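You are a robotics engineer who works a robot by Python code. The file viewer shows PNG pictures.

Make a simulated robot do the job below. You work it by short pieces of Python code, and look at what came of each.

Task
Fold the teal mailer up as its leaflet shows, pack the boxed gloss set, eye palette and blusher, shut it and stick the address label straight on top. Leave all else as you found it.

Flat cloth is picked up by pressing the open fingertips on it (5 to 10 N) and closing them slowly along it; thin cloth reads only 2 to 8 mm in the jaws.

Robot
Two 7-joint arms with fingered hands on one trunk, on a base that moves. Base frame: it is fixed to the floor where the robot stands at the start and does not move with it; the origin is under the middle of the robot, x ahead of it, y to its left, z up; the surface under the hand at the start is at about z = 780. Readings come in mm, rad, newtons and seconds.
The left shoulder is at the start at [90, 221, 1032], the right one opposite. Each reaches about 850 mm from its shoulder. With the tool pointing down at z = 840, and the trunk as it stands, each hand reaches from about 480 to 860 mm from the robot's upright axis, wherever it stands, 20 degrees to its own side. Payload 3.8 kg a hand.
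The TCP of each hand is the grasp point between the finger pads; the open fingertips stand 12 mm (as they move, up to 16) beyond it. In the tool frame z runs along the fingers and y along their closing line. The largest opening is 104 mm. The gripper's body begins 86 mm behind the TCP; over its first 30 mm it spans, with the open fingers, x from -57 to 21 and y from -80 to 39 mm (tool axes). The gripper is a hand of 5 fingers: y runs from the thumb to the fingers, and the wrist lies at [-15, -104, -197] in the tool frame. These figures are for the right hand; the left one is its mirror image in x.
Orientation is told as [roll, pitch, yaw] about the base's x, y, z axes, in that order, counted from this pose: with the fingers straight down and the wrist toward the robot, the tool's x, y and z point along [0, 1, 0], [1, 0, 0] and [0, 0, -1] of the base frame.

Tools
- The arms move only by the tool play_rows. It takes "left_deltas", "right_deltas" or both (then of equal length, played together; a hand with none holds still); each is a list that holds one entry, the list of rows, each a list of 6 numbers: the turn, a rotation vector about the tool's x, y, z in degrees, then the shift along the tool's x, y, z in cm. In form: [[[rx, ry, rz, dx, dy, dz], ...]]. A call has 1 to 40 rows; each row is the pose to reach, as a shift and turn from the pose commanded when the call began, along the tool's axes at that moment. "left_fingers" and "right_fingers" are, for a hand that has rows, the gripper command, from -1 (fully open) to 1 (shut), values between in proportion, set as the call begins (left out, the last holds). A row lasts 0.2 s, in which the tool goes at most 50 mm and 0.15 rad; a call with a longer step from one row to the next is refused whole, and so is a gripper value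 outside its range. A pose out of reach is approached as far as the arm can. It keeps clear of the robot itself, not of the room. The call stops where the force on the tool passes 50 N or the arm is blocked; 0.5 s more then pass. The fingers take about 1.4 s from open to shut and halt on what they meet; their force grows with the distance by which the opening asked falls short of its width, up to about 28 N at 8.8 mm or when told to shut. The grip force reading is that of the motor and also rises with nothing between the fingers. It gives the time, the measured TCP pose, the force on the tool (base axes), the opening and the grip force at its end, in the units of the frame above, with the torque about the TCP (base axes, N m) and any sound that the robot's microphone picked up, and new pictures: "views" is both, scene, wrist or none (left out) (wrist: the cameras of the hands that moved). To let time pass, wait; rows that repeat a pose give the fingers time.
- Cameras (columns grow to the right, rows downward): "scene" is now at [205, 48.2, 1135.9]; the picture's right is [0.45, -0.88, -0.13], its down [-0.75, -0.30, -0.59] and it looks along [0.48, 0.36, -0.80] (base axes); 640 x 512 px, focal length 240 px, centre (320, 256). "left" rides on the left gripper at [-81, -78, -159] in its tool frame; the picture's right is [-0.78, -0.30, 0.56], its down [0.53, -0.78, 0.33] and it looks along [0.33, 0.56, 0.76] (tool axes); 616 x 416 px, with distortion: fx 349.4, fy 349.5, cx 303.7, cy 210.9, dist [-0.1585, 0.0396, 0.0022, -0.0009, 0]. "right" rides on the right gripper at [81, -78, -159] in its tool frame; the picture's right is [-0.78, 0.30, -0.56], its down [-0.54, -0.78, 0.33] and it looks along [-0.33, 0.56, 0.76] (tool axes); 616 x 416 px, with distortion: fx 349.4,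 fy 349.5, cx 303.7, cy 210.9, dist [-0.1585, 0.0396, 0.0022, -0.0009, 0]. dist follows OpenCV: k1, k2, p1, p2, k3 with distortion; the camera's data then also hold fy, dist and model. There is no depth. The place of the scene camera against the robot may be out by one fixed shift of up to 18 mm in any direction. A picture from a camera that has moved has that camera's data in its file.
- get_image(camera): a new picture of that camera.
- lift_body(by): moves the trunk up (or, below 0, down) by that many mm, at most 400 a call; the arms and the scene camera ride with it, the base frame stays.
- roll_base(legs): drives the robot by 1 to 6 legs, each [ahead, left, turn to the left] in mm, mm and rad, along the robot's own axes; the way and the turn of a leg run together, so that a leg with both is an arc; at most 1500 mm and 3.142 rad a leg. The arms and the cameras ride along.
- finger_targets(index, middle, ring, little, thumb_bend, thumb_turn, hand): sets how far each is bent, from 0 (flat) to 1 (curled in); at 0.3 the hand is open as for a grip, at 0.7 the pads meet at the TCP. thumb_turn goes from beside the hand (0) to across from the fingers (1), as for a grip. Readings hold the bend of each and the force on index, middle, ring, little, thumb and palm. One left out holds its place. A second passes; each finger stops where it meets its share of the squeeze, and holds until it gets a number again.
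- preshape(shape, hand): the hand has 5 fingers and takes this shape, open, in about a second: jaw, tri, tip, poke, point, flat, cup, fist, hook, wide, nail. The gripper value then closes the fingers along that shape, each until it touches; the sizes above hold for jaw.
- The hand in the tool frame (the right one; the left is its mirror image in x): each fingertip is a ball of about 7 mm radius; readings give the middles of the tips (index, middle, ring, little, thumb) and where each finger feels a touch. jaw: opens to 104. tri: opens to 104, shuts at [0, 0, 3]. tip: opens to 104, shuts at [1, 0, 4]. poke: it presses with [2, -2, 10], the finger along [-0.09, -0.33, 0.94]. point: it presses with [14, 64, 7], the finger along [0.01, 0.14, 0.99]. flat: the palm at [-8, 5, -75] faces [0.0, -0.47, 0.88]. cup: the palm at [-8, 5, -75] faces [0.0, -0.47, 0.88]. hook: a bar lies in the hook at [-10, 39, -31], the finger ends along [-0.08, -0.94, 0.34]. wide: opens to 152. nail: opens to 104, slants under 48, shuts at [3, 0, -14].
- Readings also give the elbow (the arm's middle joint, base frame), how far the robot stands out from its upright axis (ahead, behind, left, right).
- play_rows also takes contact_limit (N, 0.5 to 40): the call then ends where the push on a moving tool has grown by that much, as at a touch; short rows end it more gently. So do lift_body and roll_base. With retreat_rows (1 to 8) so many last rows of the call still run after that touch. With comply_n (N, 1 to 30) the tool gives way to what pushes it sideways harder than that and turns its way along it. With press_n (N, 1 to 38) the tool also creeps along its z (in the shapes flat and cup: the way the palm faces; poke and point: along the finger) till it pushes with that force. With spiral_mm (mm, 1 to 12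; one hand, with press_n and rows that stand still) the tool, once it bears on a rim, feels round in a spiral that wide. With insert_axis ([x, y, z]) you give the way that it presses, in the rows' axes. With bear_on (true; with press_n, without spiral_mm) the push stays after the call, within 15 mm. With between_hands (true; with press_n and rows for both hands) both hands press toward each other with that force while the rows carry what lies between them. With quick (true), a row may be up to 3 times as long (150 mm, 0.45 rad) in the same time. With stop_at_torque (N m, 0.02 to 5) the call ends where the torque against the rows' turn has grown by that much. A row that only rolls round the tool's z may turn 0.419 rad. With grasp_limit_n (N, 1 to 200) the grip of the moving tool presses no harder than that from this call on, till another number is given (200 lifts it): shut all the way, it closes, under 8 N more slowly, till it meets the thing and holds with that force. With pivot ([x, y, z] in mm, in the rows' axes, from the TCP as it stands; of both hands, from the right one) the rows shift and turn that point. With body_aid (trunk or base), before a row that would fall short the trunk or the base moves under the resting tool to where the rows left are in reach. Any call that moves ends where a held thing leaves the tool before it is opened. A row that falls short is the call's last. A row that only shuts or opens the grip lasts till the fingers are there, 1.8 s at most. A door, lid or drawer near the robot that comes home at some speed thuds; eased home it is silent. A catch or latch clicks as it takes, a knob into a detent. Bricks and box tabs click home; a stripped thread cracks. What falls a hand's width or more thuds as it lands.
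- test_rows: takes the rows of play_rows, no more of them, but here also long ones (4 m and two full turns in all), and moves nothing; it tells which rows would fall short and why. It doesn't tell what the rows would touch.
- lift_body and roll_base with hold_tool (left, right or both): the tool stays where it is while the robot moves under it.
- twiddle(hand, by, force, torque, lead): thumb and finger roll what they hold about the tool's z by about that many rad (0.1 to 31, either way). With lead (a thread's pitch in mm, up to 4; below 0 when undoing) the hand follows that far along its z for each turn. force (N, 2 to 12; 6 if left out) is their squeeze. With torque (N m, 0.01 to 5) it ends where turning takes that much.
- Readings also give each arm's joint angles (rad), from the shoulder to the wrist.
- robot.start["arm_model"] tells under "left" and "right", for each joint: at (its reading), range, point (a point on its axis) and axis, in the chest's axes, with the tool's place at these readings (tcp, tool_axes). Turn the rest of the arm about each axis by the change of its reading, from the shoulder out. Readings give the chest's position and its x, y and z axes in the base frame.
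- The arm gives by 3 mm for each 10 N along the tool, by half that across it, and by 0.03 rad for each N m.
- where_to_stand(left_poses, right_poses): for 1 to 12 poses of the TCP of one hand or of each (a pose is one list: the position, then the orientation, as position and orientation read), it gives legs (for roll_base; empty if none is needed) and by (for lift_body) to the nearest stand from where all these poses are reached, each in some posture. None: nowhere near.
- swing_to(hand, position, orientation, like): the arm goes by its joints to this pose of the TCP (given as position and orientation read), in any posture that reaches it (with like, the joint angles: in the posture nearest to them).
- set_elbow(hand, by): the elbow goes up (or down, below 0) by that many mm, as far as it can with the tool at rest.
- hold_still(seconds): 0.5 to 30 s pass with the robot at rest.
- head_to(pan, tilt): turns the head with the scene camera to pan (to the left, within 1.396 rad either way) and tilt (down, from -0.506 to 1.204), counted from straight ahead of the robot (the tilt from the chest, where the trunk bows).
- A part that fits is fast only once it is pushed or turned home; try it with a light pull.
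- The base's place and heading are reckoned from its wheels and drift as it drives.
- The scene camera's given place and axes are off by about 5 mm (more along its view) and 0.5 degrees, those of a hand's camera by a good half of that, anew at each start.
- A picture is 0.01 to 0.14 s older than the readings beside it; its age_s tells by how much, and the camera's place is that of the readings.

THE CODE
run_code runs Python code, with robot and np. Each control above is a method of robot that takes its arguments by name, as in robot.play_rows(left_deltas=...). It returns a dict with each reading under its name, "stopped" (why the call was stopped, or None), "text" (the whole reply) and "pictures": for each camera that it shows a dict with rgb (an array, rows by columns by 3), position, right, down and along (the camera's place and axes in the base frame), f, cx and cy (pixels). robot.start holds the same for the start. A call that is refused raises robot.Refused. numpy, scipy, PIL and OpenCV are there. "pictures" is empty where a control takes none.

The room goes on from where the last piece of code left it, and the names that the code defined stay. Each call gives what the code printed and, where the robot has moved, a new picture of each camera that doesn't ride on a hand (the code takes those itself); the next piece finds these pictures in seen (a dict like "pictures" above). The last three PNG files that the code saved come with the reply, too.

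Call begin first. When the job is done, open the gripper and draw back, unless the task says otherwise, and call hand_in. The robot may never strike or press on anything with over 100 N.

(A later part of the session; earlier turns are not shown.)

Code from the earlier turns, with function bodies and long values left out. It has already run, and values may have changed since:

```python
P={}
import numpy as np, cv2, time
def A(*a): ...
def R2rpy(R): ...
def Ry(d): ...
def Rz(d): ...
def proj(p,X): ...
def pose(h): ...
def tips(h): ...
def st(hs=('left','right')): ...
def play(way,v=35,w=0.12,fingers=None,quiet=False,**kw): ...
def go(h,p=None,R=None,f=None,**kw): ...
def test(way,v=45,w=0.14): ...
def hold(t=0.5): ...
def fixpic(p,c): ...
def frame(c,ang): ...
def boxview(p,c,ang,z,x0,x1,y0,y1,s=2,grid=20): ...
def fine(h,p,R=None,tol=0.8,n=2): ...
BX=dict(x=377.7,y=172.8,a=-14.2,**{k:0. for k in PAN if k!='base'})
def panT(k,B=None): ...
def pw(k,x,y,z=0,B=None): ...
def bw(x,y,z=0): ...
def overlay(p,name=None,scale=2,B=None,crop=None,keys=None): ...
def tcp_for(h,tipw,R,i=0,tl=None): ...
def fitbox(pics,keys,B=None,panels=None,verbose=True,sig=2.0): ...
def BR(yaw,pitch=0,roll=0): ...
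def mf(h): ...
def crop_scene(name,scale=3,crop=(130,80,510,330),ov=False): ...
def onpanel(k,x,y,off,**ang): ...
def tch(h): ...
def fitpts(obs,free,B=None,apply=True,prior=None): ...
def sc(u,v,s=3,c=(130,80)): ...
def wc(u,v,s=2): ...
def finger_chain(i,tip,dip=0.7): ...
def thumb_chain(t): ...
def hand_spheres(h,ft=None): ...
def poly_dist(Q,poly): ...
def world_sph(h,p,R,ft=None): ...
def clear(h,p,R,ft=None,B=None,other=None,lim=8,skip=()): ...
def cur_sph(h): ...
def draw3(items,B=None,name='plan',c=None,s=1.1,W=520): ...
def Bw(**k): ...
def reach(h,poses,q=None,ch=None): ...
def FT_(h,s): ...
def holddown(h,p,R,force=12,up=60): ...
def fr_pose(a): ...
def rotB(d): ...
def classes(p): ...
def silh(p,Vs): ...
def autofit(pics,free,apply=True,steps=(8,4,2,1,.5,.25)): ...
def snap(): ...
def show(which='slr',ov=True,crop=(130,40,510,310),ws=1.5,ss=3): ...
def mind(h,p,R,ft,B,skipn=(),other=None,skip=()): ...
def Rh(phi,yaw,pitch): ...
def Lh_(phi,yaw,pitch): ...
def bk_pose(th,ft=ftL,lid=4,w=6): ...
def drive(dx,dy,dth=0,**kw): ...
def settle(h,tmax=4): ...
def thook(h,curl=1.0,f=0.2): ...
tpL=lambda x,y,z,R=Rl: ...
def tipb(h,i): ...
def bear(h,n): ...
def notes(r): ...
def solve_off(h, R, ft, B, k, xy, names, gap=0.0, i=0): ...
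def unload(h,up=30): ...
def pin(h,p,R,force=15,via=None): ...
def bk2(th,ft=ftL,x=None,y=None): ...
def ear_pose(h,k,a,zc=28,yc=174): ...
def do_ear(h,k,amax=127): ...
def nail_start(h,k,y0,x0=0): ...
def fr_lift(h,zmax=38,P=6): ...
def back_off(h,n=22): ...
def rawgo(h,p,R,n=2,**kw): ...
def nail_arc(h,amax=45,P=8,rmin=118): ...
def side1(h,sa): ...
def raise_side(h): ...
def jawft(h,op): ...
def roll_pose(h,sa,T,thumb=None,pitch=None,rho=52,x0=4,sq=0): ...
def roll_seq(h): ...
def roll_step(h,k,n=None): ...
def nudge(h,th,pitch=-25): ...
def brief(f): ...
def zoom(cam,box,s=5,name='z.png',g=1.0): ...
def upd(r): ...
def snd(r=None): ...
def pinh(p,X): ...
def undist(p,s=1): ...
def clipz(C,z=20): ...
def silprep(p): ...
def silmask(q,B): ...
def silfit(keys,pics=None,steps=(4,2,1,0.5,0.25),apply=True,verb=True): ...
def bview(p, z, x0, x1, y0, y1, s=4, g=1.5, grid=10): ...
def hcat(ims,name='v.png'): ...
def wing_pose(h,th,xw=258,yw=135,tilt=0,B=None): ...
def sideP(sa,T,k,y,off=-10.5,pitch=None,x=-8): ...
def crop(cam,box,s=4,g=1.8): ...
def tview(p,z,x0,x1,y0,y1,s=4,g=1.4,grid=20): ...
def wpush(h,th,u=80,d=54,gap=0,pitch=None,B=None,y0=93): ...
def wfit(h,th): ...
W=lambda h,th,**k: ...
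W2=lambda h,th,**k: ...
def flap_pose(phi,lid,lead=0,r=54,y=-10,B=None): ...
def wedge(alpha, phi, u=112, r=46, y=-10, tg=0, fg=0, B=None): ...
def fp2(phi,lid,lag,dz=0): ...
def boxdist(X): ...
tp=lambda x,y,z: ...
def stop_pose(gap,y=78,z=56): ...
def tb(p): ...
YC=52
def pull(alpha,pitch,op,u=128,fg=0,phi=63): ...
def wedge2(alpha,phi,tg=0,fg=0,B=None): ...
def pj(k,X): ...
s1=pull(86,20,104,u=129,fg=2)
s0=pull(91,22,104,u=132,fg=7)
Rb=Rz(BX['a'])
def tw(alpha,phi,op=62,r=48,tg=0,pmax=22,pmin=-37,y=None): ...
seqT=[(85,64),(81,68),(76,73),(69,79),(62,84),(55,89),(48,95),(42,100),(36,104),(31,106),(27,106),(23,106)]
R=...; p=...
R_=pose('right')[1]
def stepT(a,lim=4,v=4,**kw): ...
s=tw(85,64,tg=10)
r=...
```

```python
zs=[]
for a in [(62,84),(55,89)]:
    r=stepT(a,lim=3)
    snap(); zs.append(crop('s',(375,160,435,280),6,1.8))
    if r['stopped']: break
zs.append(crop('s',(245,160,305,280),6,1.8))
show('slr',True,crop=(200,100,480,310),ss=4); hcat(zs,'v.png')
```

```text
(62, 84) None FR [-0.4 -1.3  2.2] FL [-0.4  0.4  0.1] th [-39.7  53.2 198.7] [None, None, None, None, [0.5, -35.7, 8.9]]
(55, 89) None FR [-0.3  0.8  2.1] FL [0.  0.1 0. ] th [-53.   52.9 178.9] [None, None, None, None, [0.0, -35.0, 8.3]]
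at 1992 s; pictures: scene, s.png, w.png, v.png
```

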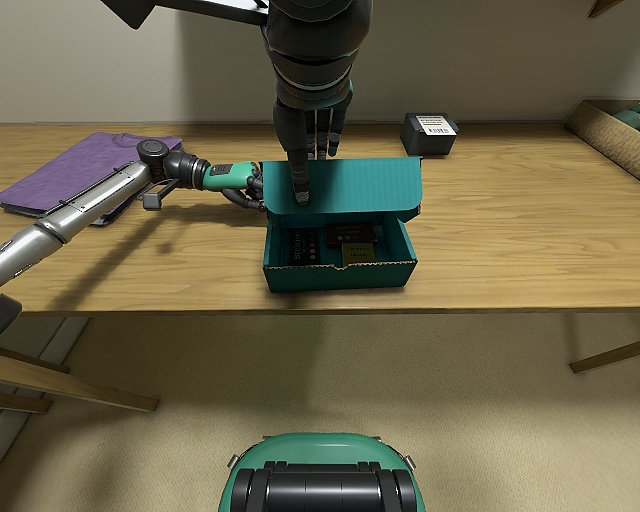

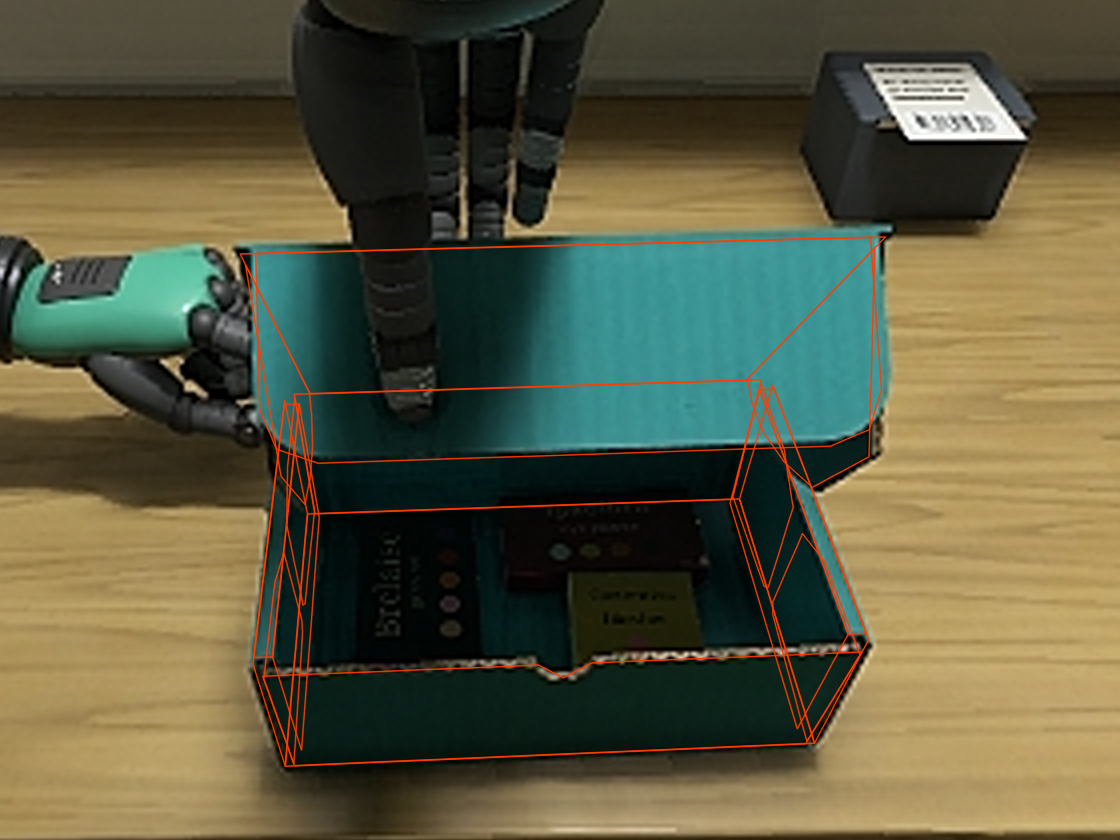

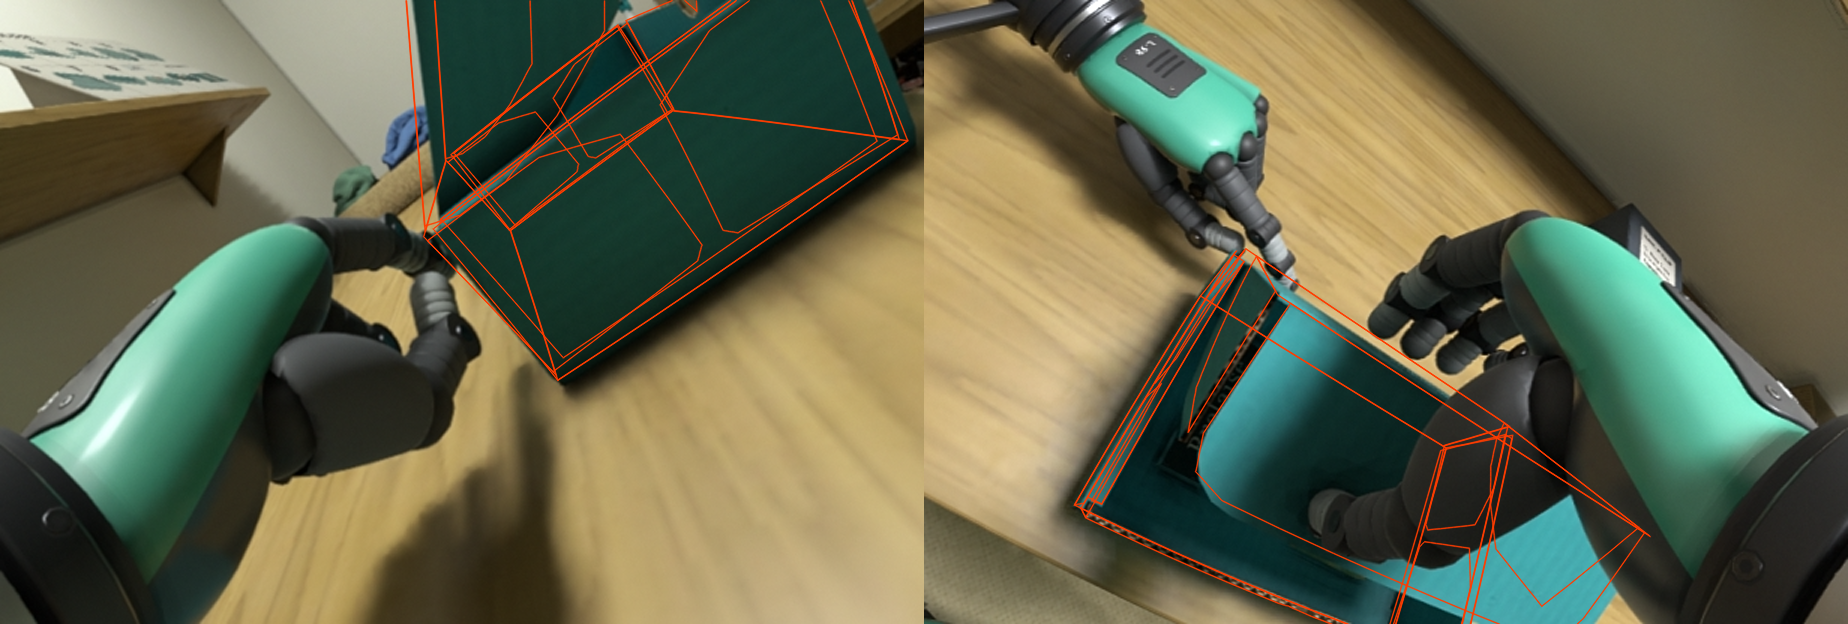

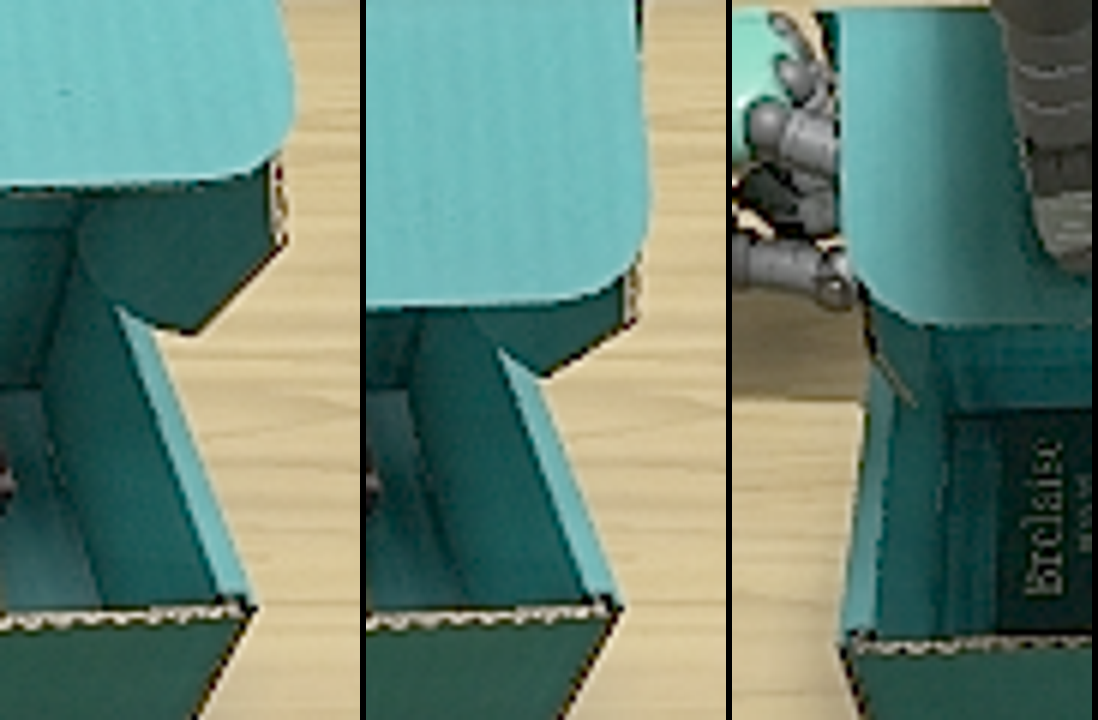

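```python
zs=[]
for a in [(48,95),(42,100),(36,104)]:
    r=stepT(a,lim=3)
    snap(); zs.append(crop('s',(375,170,435,290),6,1.8))
    if r['stopped']: break
st()
show('slr',True,crop=(200,100,480,310),ss=4); hcat(zs,'v.png')
```

```text
(48, 95) None FR [-0.8  0.3  2.4] FL [-0.2 -0.2 -0.1] th [-59.3  51.2 157.6] [None, None, None, None, [-0.2, -35.0, 7.8]]
(42, 100) None FR [-1.2 -0.   2.1] FL [ 0.1  0.3 -0.4] th [-64.3  52.3 141.1] [None, None, None, None, [-0.8, -34.9, 7.2]]
(36, 104) None FR [-1.2 -0.5  1.4] FL [0.3 0.2 0.2] th [-68.7  51.9 123.3] [None, None, None, None, [1.0, -34.8, 8.5]]
L p [456.4 267.2 802.2] rpy [ -0.2 -35.3 -91.6] F [ 0.1 -0.6  0.2] op 95.9 ff [0.0, 0.0, 0.0, 0.0, 0.4, 0.1] q [1.31, 0.74, -1.04, 1.19, 2.4, -1.25, -1.49] elb [162.4 558.1 922. ]
R p [315.6 186.1 924.8] rpy [ -0.  -23.3   2.8] F [-0.2 -0.5  1.6] op 61.8 ff [0.1, 0.0, 0.0, 0.0, 1.6, 0.0] q [2.28, 0.41, -1.74, 2.34, 0.84, -1.64, 1.92] elb [ 202.7 -150.7 1139.2]
at 2001 s; pictures: scene, s.png, w.png, v.png
```

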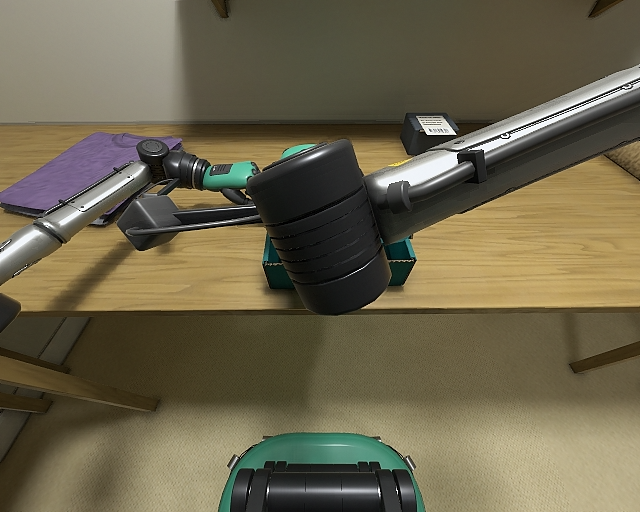

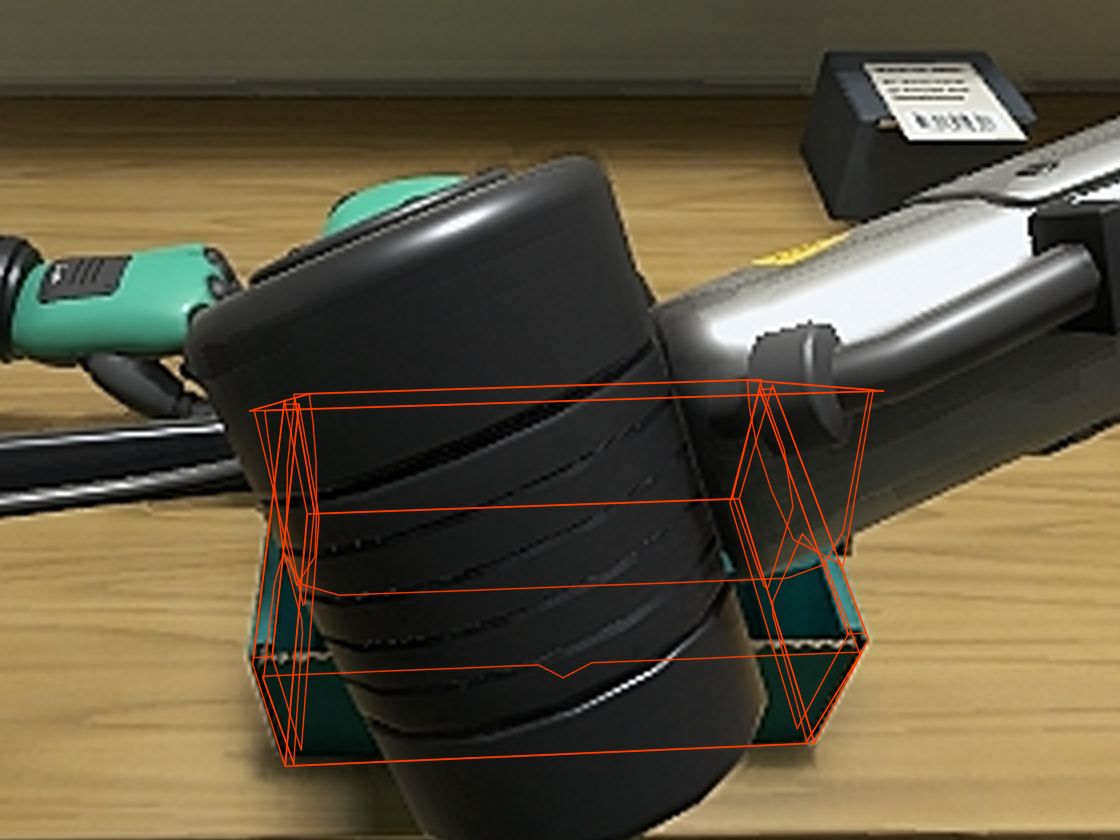

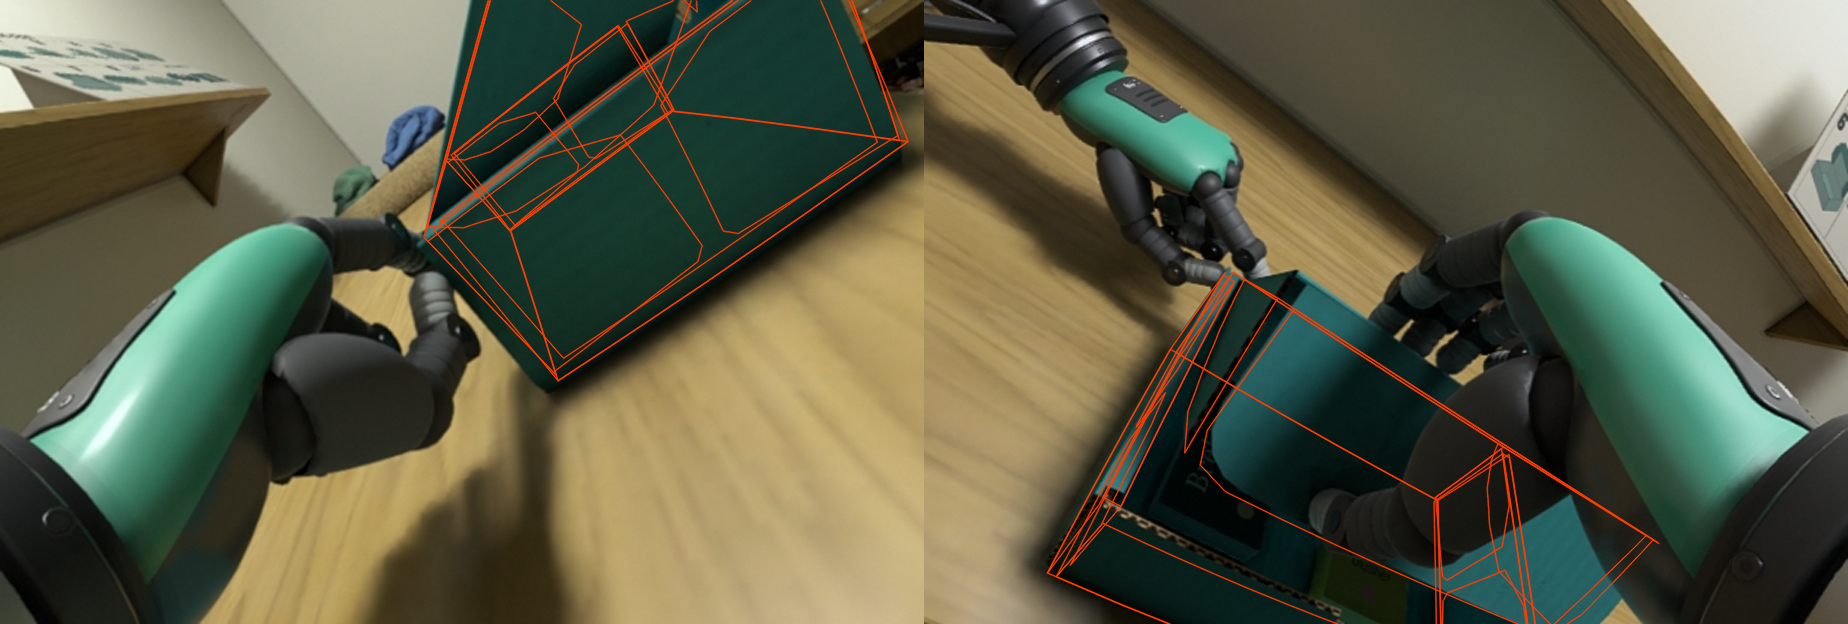

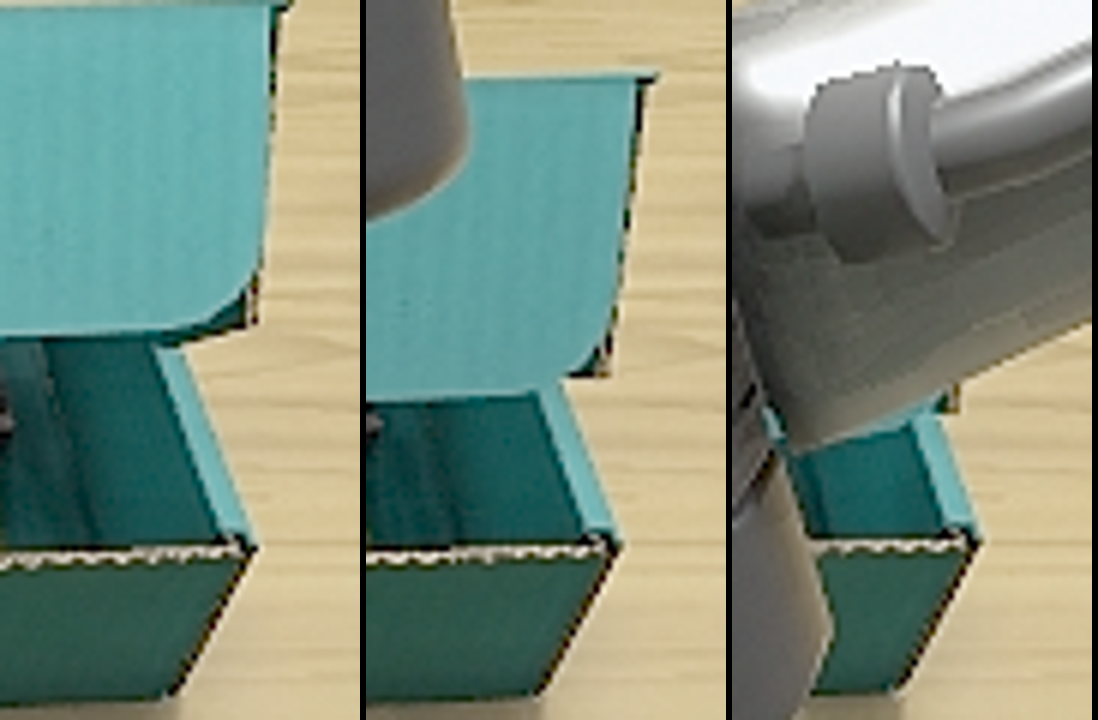

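```python
from scipy.optimize import least_squares
def fitpts(obs,keys,apply=True):
    def res(v):
        B=dict(BX); B.update(zip(keys,v))
        return np.concatenate([np.array(proj(P[c],pw(k,x,y,o,B))).ravel()-np.array(uv) for c,(k,x,y,o),uv in obs])
    r=least_squares(res,[BX[k] for k in keys]); print(dict(zip(keys,r.x.round(1))),r.fun.round(1))
    if apply: BX.update({k:float(v) for k,v in zip(keys,r.x)})
z1=crop('wr',(70,160,330,416),4,1.8); 
hcat([z1],'v.png')
B1=silfit(['x','y','a','lid','flap'],[P['wl'],P['wr']],apply=False)
```

```text
silfit {'x': 355.1, 'y': 137.2, 'a': 2.7, 'lid': 55.8, 'flap': 104} gain 2140
at 2001 s; pictures: v.png
```

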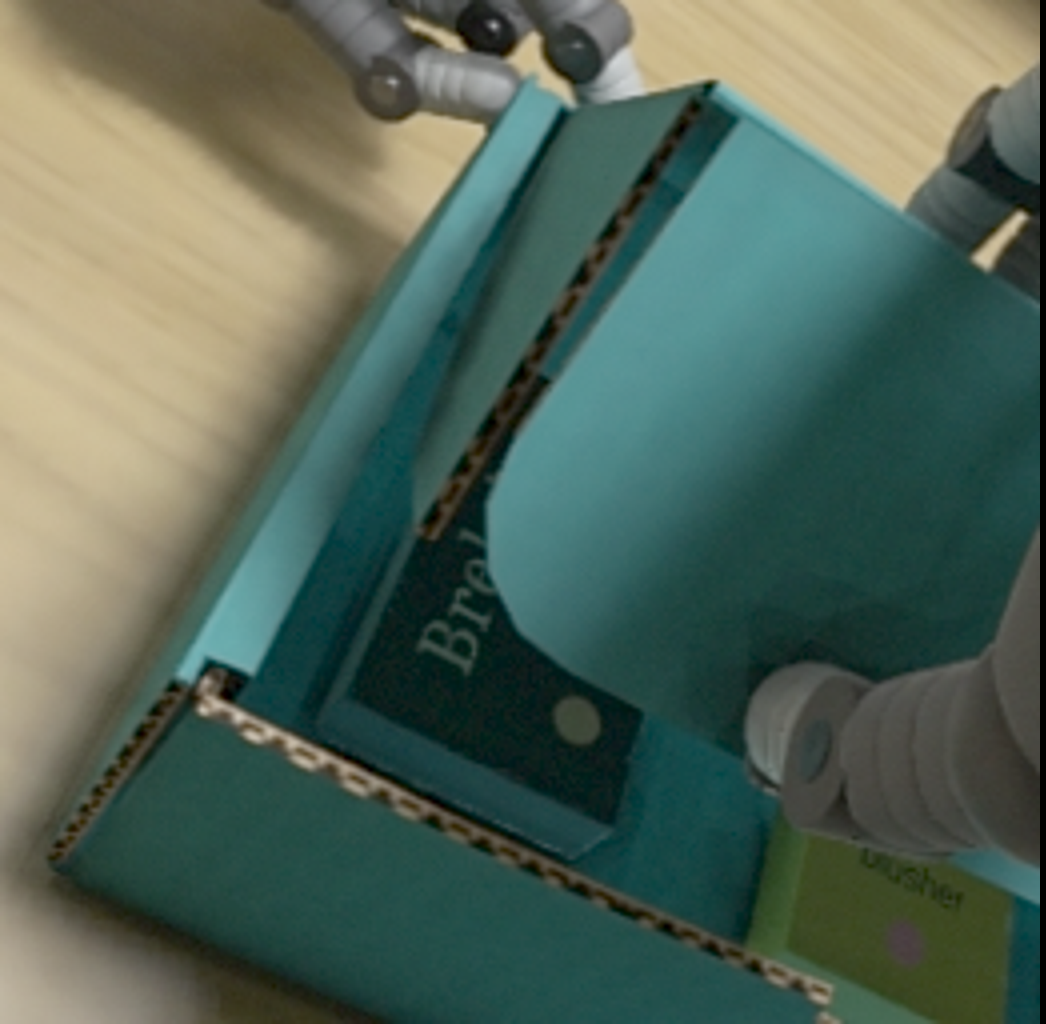

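```python
obs=[('wr',('sL',-77,192,-2.6),(113,330)),('wr',('base',-77,118,-2.6),(82.5,375.5)),('wr',('sL',77,192,-2.6),(201.8,179.5)),
('wr',('front',-152,112.5,-1.3),(120,335.8)),('wr',('lid',302,105,-2.6),(248,180.5)),('wr',('front',-152,10,-1.3),(277,408)),
('wr',('flap',371,82,-2.6),(200,318.8)),('wr',('flap',353,100,-2.6),(193.8,279.5)),
('s',('sR',-77,-192,-2.6),(417,260)),('s',('base',-77,-118,-2.6),(403.8,285.5)),('s',('sL',-77,192,-2.6),(262.3,262)),('s',('base',-77,118,-2.6),(270.5,288.7))]
fitpts(obs,['x','y','a','lid','flap','front'],apply=False)
fitpts(obs,['x','y','a','lid','flap','front','back'],apply=False)
print(tips('left').round(0), tipb('left',4), tch('left'))
```

```text
{'x': np.float64(353.0), 'y': np.float64(135.2), 'a': np.float64(1.5), 'lid': np.float64(56.2), 'flap': np.float64(103.5), 'front': np.float64(89.5)} [-0.5 -3.4 -2.8  0.4 -0.9 -1.2  1.9  0.3 -1.2  1.9  1.8  1.   4.3  1.7 -1.  -2.4  0.7 -0.1 -0.8  1.1 -2.   1.7 -0.9  1.4]
{'x': np.float64(353.0), 'y': np.float64(135.2), 'a': np.float64(1.5), 'lid': np.float64(56.1), 'flap': np.float64(103.6), 'front': np.float64(89.5), 'back': np.float64(86.1)} [-0.5 -3.4 -2.8  0.4 -0.9 -1.2  1.9  0.3 -1.2  1.9  1.8  1.   4.3  1.7 -1.  -2.4  0.7 -0.1 -0.8  1.1 -2.   1.7 -0.9  1.4]
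[[441. 218. 838.]
 [468. 306. 845.]
 [483. 309. 848.]
 [495. 312. 851.]
 [438. 258. 843.]] [ 91.9 118.2  59. ] [None, None, None, None, [-24.0, 34.1, -24.4]]
at 2001 s; pictures: none, as the robot has not moved
```

```python
BX.update(x=353.0,y=135.2,a=1.5,lid=56,flap=103.5,front=89); Rb=Rz(BX['a'])
for a,op in [((34,104),59),((30,104),56),((26,103.5),55)]:
    s=tw(*a,op=op,pmin=-30)
    print(clear('right',s[0],s[1],s[4],s[3],lim=5),'tip',tb(pw('flap',371,0,-2.6,s[3])))
    r=play({'right':[(s[0],s[1])]},v=3,contact_limit=3,fingers={'right':1-op/52}); hold(0.5)
    print(a,r['stopped'],'FR',(Rb.T@mf('right')).round(1),'FL',(Rb.T@mf('left')).round(1),'th',tipb('right',4),tipb('right',1),tch('right'))
    BX.update(lid=s[3]['lid'],flap=s[3]['flap'])
    if r['stopped']: break
st(); snap(); show('lr',True); hcat([crop('wr',(70,160,330,416),4,1.8)],'v.png')
```

```text
th3/flap:1 mid3/lid:4 idx3/lid:4 tip [-68.2   0.   94.7]
(34, 104) None FR [-1.1 -0.4  1.3] FL [-0.   0.4  0.3] th [-69.2  51.  116.6] [ -1.4  39.8 147.4] [None, None, None, None, [-0.4, -32.1, 7.7]]
th3/flap:1 mid3/lid:1 idx3/lid:1 ring3/lid:3 tip [-69.2  -0.   84.2]
(30, 104) None FR [-0.9 -1.6  1.6] FL [ 1.   0.2 -0.1] th [-71.5  53.4 106.6] [-10.6  42.  137.2] [[5.1, 27.8, 7.5], [-10.1, 28.5, 6.4], None, None, [-0.1, -30.9, 7.7]]
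mid3/lid:-2 idx3/lid:-2 th3/flap:1 ring3/lid:1 tip [-70.1   0.   73.8]
(26, 103.5) None FR [-1.1 -0.3  1.5] FL [-0.1 -0.   0.2] th [-74.7  52.3  94.8] [-12.2  41.6 129.9] [[5.1, 28.5, 6.8], [-11.1, 28.7, 7.2], None, None, [0.9, -33.7, 7.4]]
L p [456.4 267.2 802.1] rpy [ -0.2 -35.4 -91.6] F [ 0.7 -0.1  0.1] op 95.9 ff [0.0, 0.1, 0.0, 0.0, 0.3, 0.1] q [1.31, 0.74, -1.04, 1.19, 2.4, -1.25, -1.49] elb [162.4 558.1 922. ]
R p [307.5 186.4 899.4] rpy [ -0.3 -29.9   1.8] F [-1.4 -0.6  1.1] op 55.5 ff [0.5, 0.5, 0.0, 0.1, 2.2, 0.1] q [2.24, 0.31, -1.85, 2.39, 0.67, -1.76, 2.06] elb [ 218.5 -125.4 1128.6]
at 2009 s; pictures: scene, w.png, v.png
```

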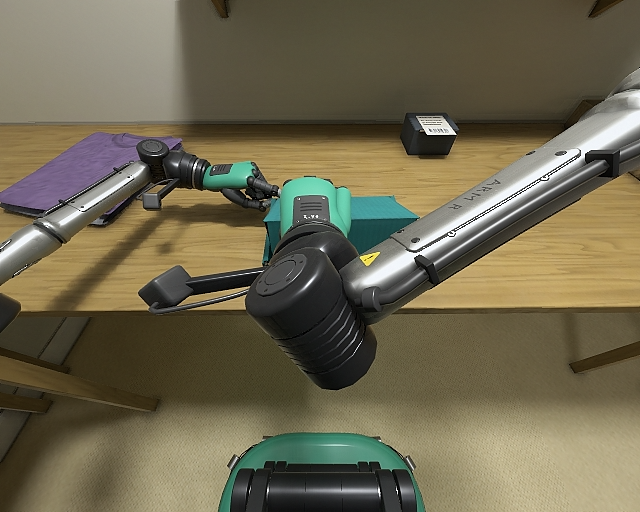

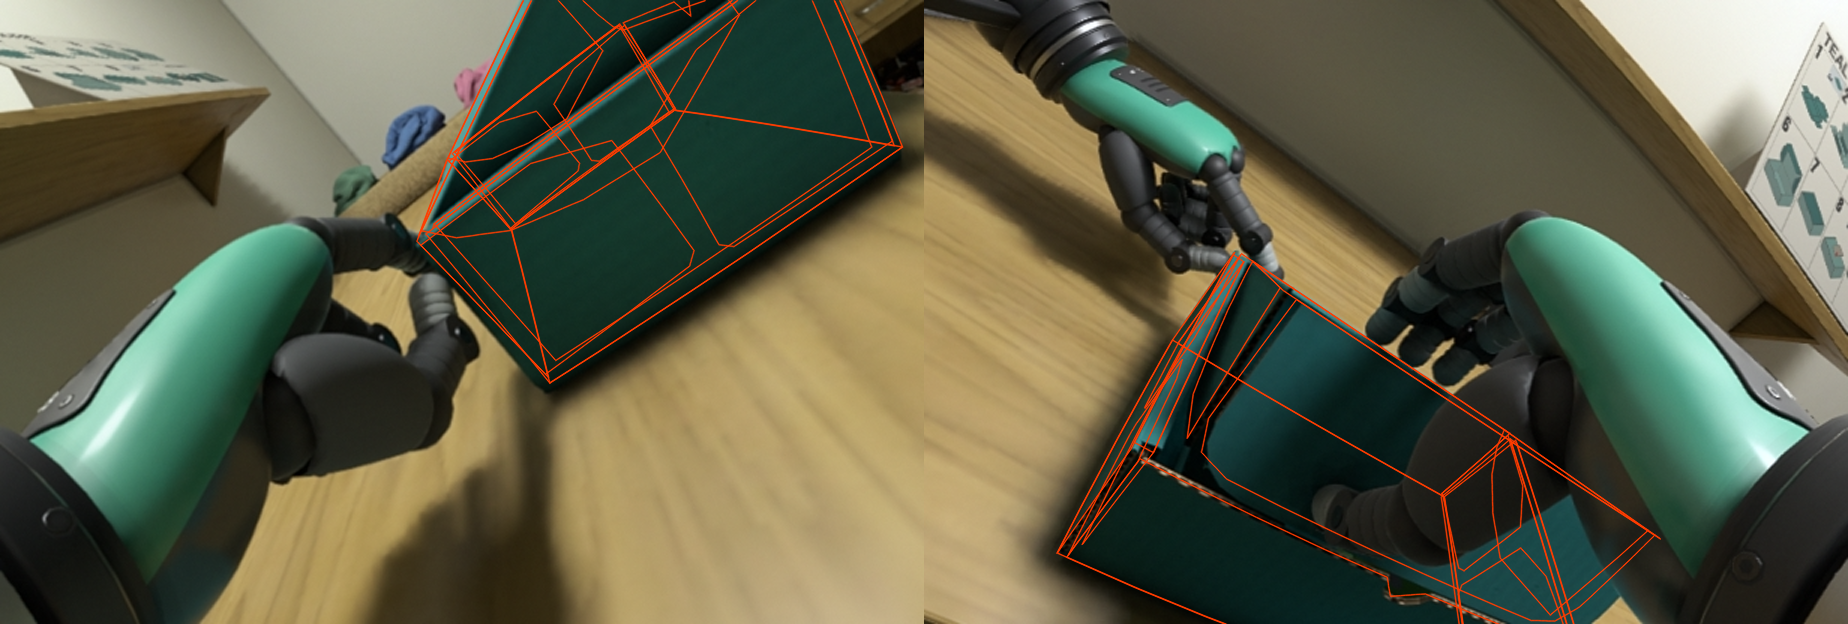

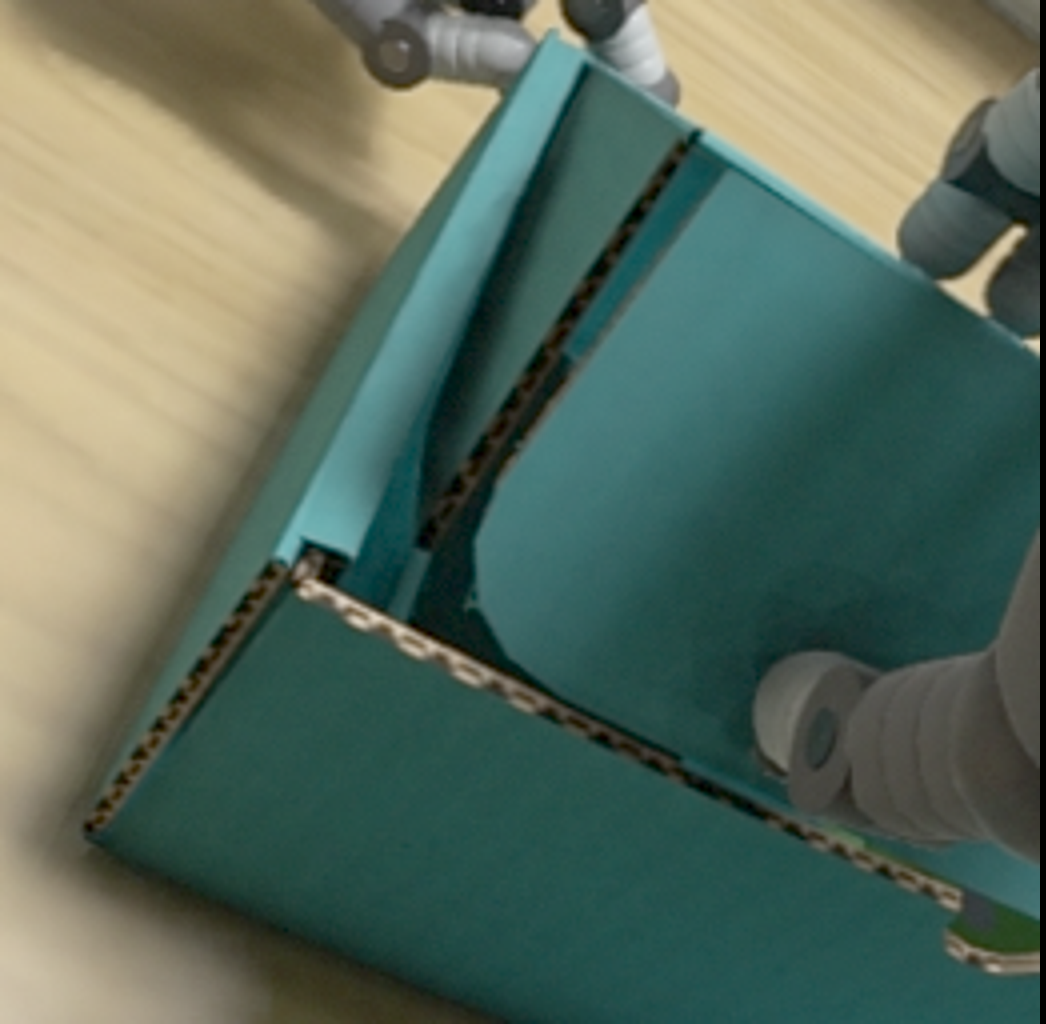

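```python
def rep(a,r): print(a,r['stopped'],'FR',(Rb.T@mf('right')).round(1),'FL',(Rb.T@mf('left')).round(1),'th',tipb('right',4),tipb('right',1),tch('right'))
s=tw(23.5,102,op=54.5,pmin=-30)
print(clear('right',s[0],s[1],s[4],s[3],lim=8),'tip',tb(pw('flap',371,0,-2.6,s[3])))
r=play({'right':[(s[0],s[1])]},v=3,contact_limit=3); hold(0.5); rep(23.5,r)
# plan with fingers only
seqF=[pull(21.5,-26,57,u=112,phi=99),pull(19,-21,62,u=114,phi=92),pull(15,-15,70,u=118,phi=88),pull(10,-12,76,u=122,phi=88),pull(5,-10,76,u=126,phi=88),pull(1,-10,76,u=128,phi=88)]
for s in seqF: print(tb(s[0]),tb(s[0]+s[1]@s[4][4]),tb(s[0]+s[1]@s[4][1]),clear('right',s[0],s[1],s[4],s[3],lim=12))
print(test({'right':[s[:2] for s in seqF]})[:100])
snap(); hcat([crop('wr',(70,160,330,416),4,1.8)],'v.png')
```

```text
mid3/lid:-4 idx3/lid:-4 ring3/lid:-1 th3/flap:1 lit3/lid:7 th3/front:7 tip [-71.6  -0.   67.5]
23.5 stopped in row 3 (right hand): the force on the tool changed by as much as was asked; the commanded pose now lies on the row's line, as far along as the tool got FR [-0.3 -0.4  3.3] FL [0.9 0.2 0.3] th [-77.1  52.9  92. ] [-13.9  42.7 126.9] [[5.8, 29.1, 7.1], [-11.2, 29.4, 8.0], [-27.3, 26.1, 2.7], None, [0.3, -32.6, 8.2]]
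[-52.   52.  113.1] [-83.   52.   95.1] [-18.1  41.  125.1] mid3/lid:0 idx3/lid:1 ring3/lid:4 th3/flap:8
[-59.3  52.  111.4] [-94.1  52.   95.3] [-22.1  41.  121.3] mid3/lid:0 idx3/lid:1 ring3/lid:4
[-70.9  52.  107.9] [-111.1   52.    94.5] [-29.  41. 115.] mid3/lid:0 idx3/lid:1 ring3/lid:4
[-81.2  52.  100.3] [-124.9   52.    88.5] [-36.1  41.  105.8] mid3/lid:0 idx3/lid:1 ring3/lid:4
[-87.6  52.   91.8] [-131.7   52.    81.5] [-42.4  41.   95.7] mid3/lid:0 idx3/lid:1 ring3/lid:4
[-90.8  52.   83.1] [-134.9   52.    72.8] [-45.5  41.   87. ] mid3/lid:0 idx3/lid:1 ring3/lid:4
every row is in reach
right fingertips at the last pose, as now bent (base frame): [[229.0, 267.0, 8
at 2012 s; pictures: scene, v.png
```

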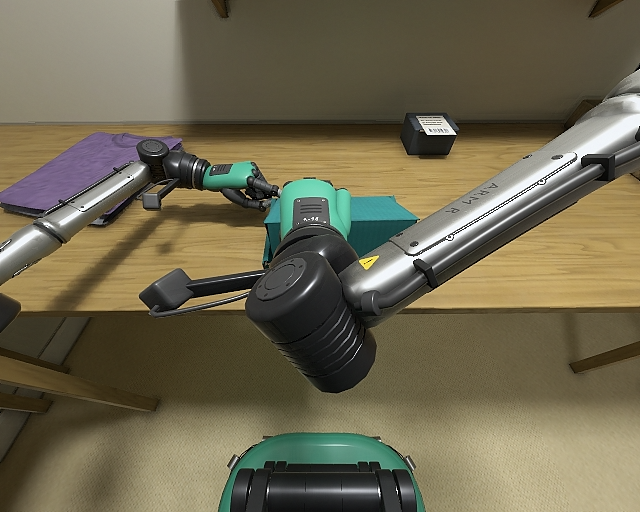

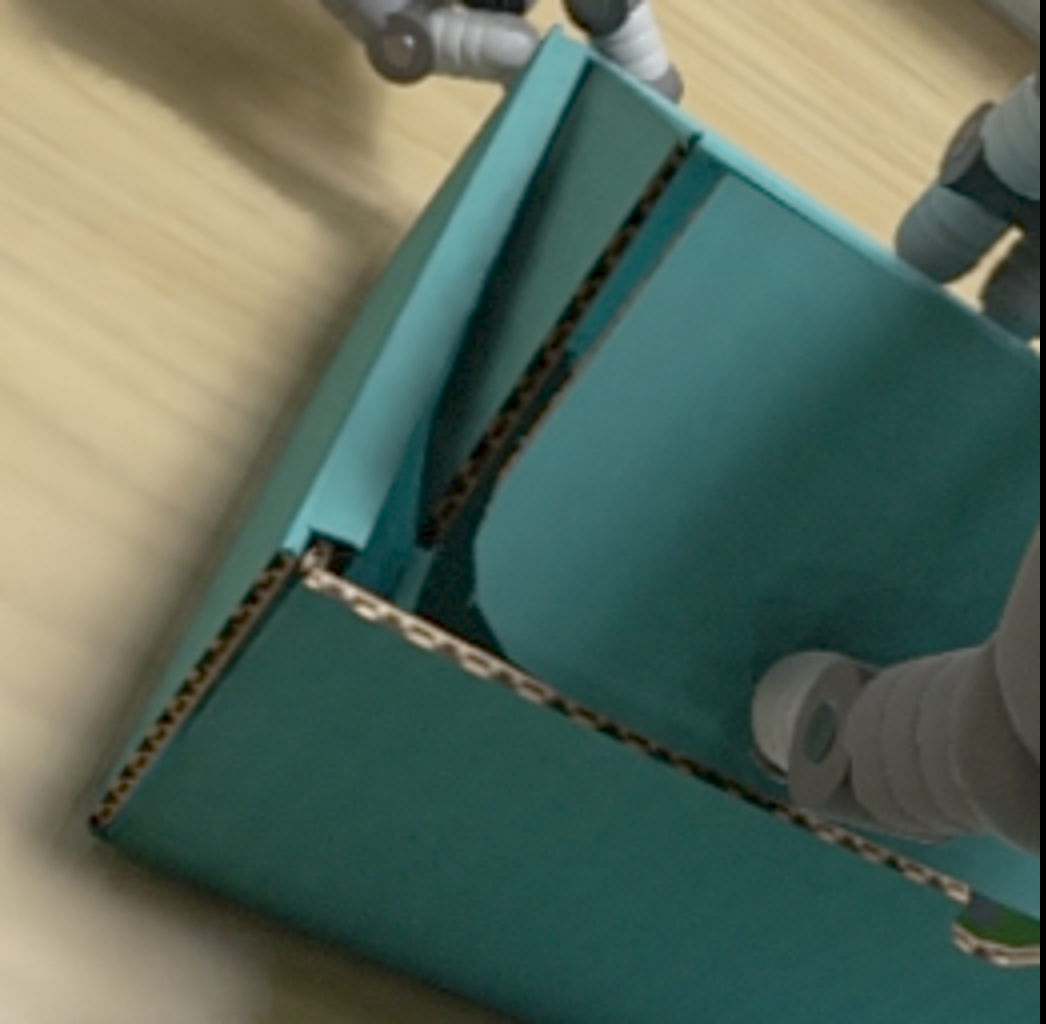

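```python
s=seqF[0]
r=play({'right':[(s[0],s[1])]},v=2,contact_limit=3,fingers={'right':1-s[2]/52}); hold(0.5); rep(21.5,r); st()
snap(); hcat([crop('wr',(70,160,330,416),3,1.8),crop('s',(340,170,440,300),6,1.8)],'v.png')
```

```text
21.5 None FR [1.6 1.3 4.7] FL [0.4 0.2 0. ] th [-82.   51.6  96.4] [-16.4  41.4 126.1] [[6.1, 31.7, 6.8], [-12.6, 32.6, 8.5], [-26.5, 29.2, 3.7], None, [0.0, -31.1, 7.7]]
L p [456.  269.  801.7] rpy [ -0.1 -35.4 -91.6] F [-0.2 -0.3  0.2] op 95.9 ff [0.0, 0.0, 0.0, 0.1, 0.1, 0.1] q [1.31, 0.74, -1.04, 1.19, 2.4, -1.25, -1.49] elb [162.4 558.1 922. ]
R p [301.2 185.9 897.9] rpy [  0.3 -26.1   1.5] F [1.1 1.5 4.4] op 56.1 ff [2.9, 2.5, 1.3, 0.0, 2.6, 0.0] q [2.22, 0.35, -1.81, 2.39, 0.73, -1.73, 2.03] elb [ 216.2 -134.1 1128.8]
at 2015 s; pictures: scene, v.png
```

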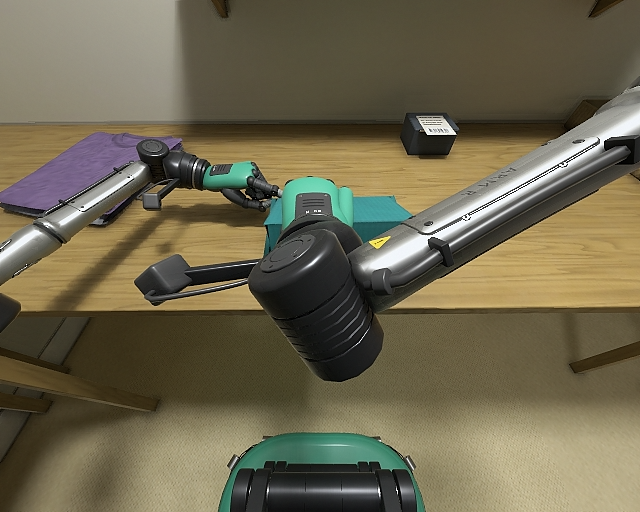

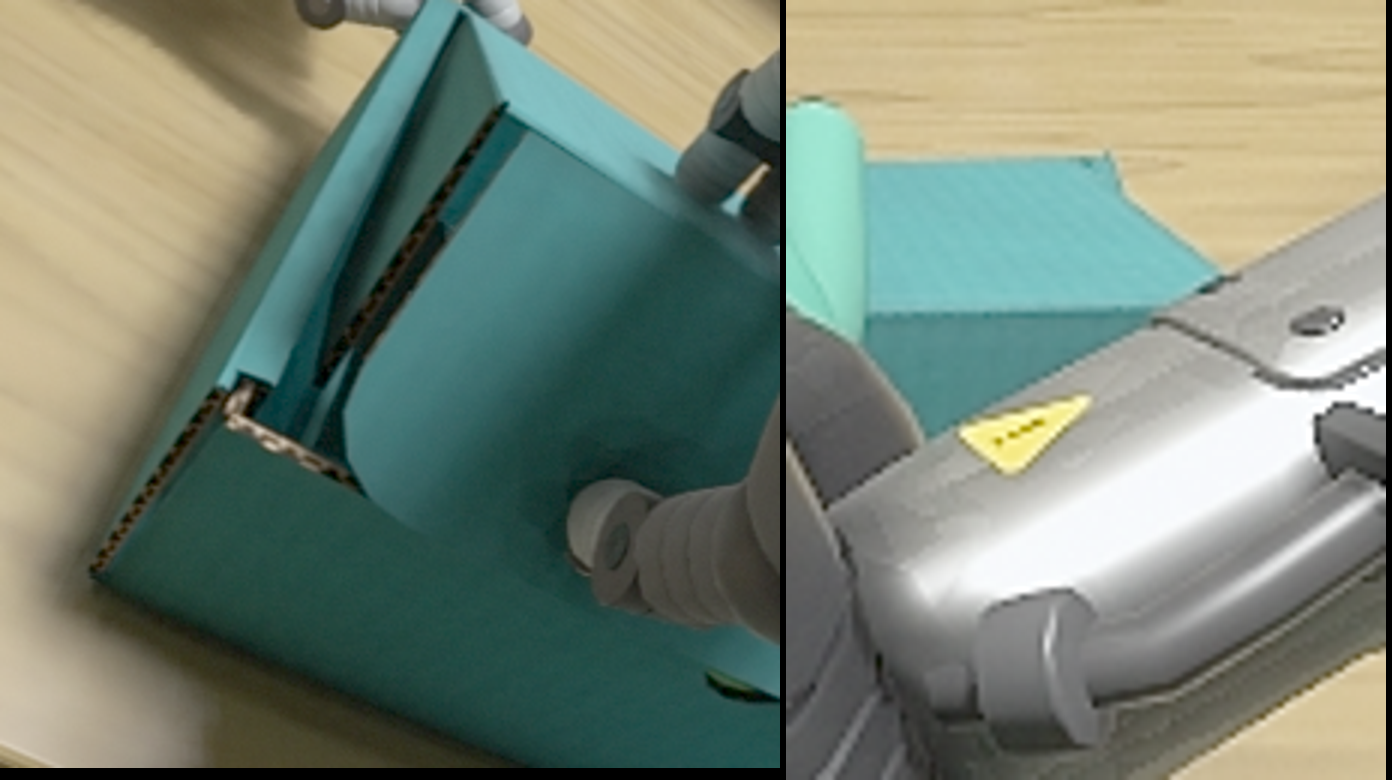

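```python
obs=[('wr',('sL',-77,192,-2.6),(142.7,290)),('wr',('base',-77,118,-2.6),(100.7,350.7)),
('wr',('front',-152,112.5,-1.3),(147.3,299.3)),('wr',('lid',302,105,-2.6),(239.3,194)),
('wr',('flap',371,82,-2.6),(195,328.3)),('wr',('flap',353,100,-2.6),(189,286)),('s',('sR',77,-192,-2.6),(394.3,195.3)),('wl',('base',77,118,-2.6),(548/1.5,392/1.5))]
fitpts(obs,['x','y','a','lid','flap'],apply=True)
print(180-BX['lid']-BX['back'],tb(pw('flap',371,0,-2.6)))
show('lr',True)
hcat([crop('wr',(80,130,480,416),3,2.0)],'v.png')
```

```text
{'x': np.float64(356.4), 'y': np.float64(133.9), 'a': np.float64(2.4), 'lid': np.float64(70.3), 'flap': np.float64(95.1)} [-1.7 -3.2 -3.5  2.   3.3 -1.9 -0.6  0.5  4.7 -0.6 -1.9  1.2  0.3 -0.9  1.4 -1.5]
23.71258743925101 [-79.6  -1.2  70.6]
at 2015 s; pictures: w.png, v.png
```

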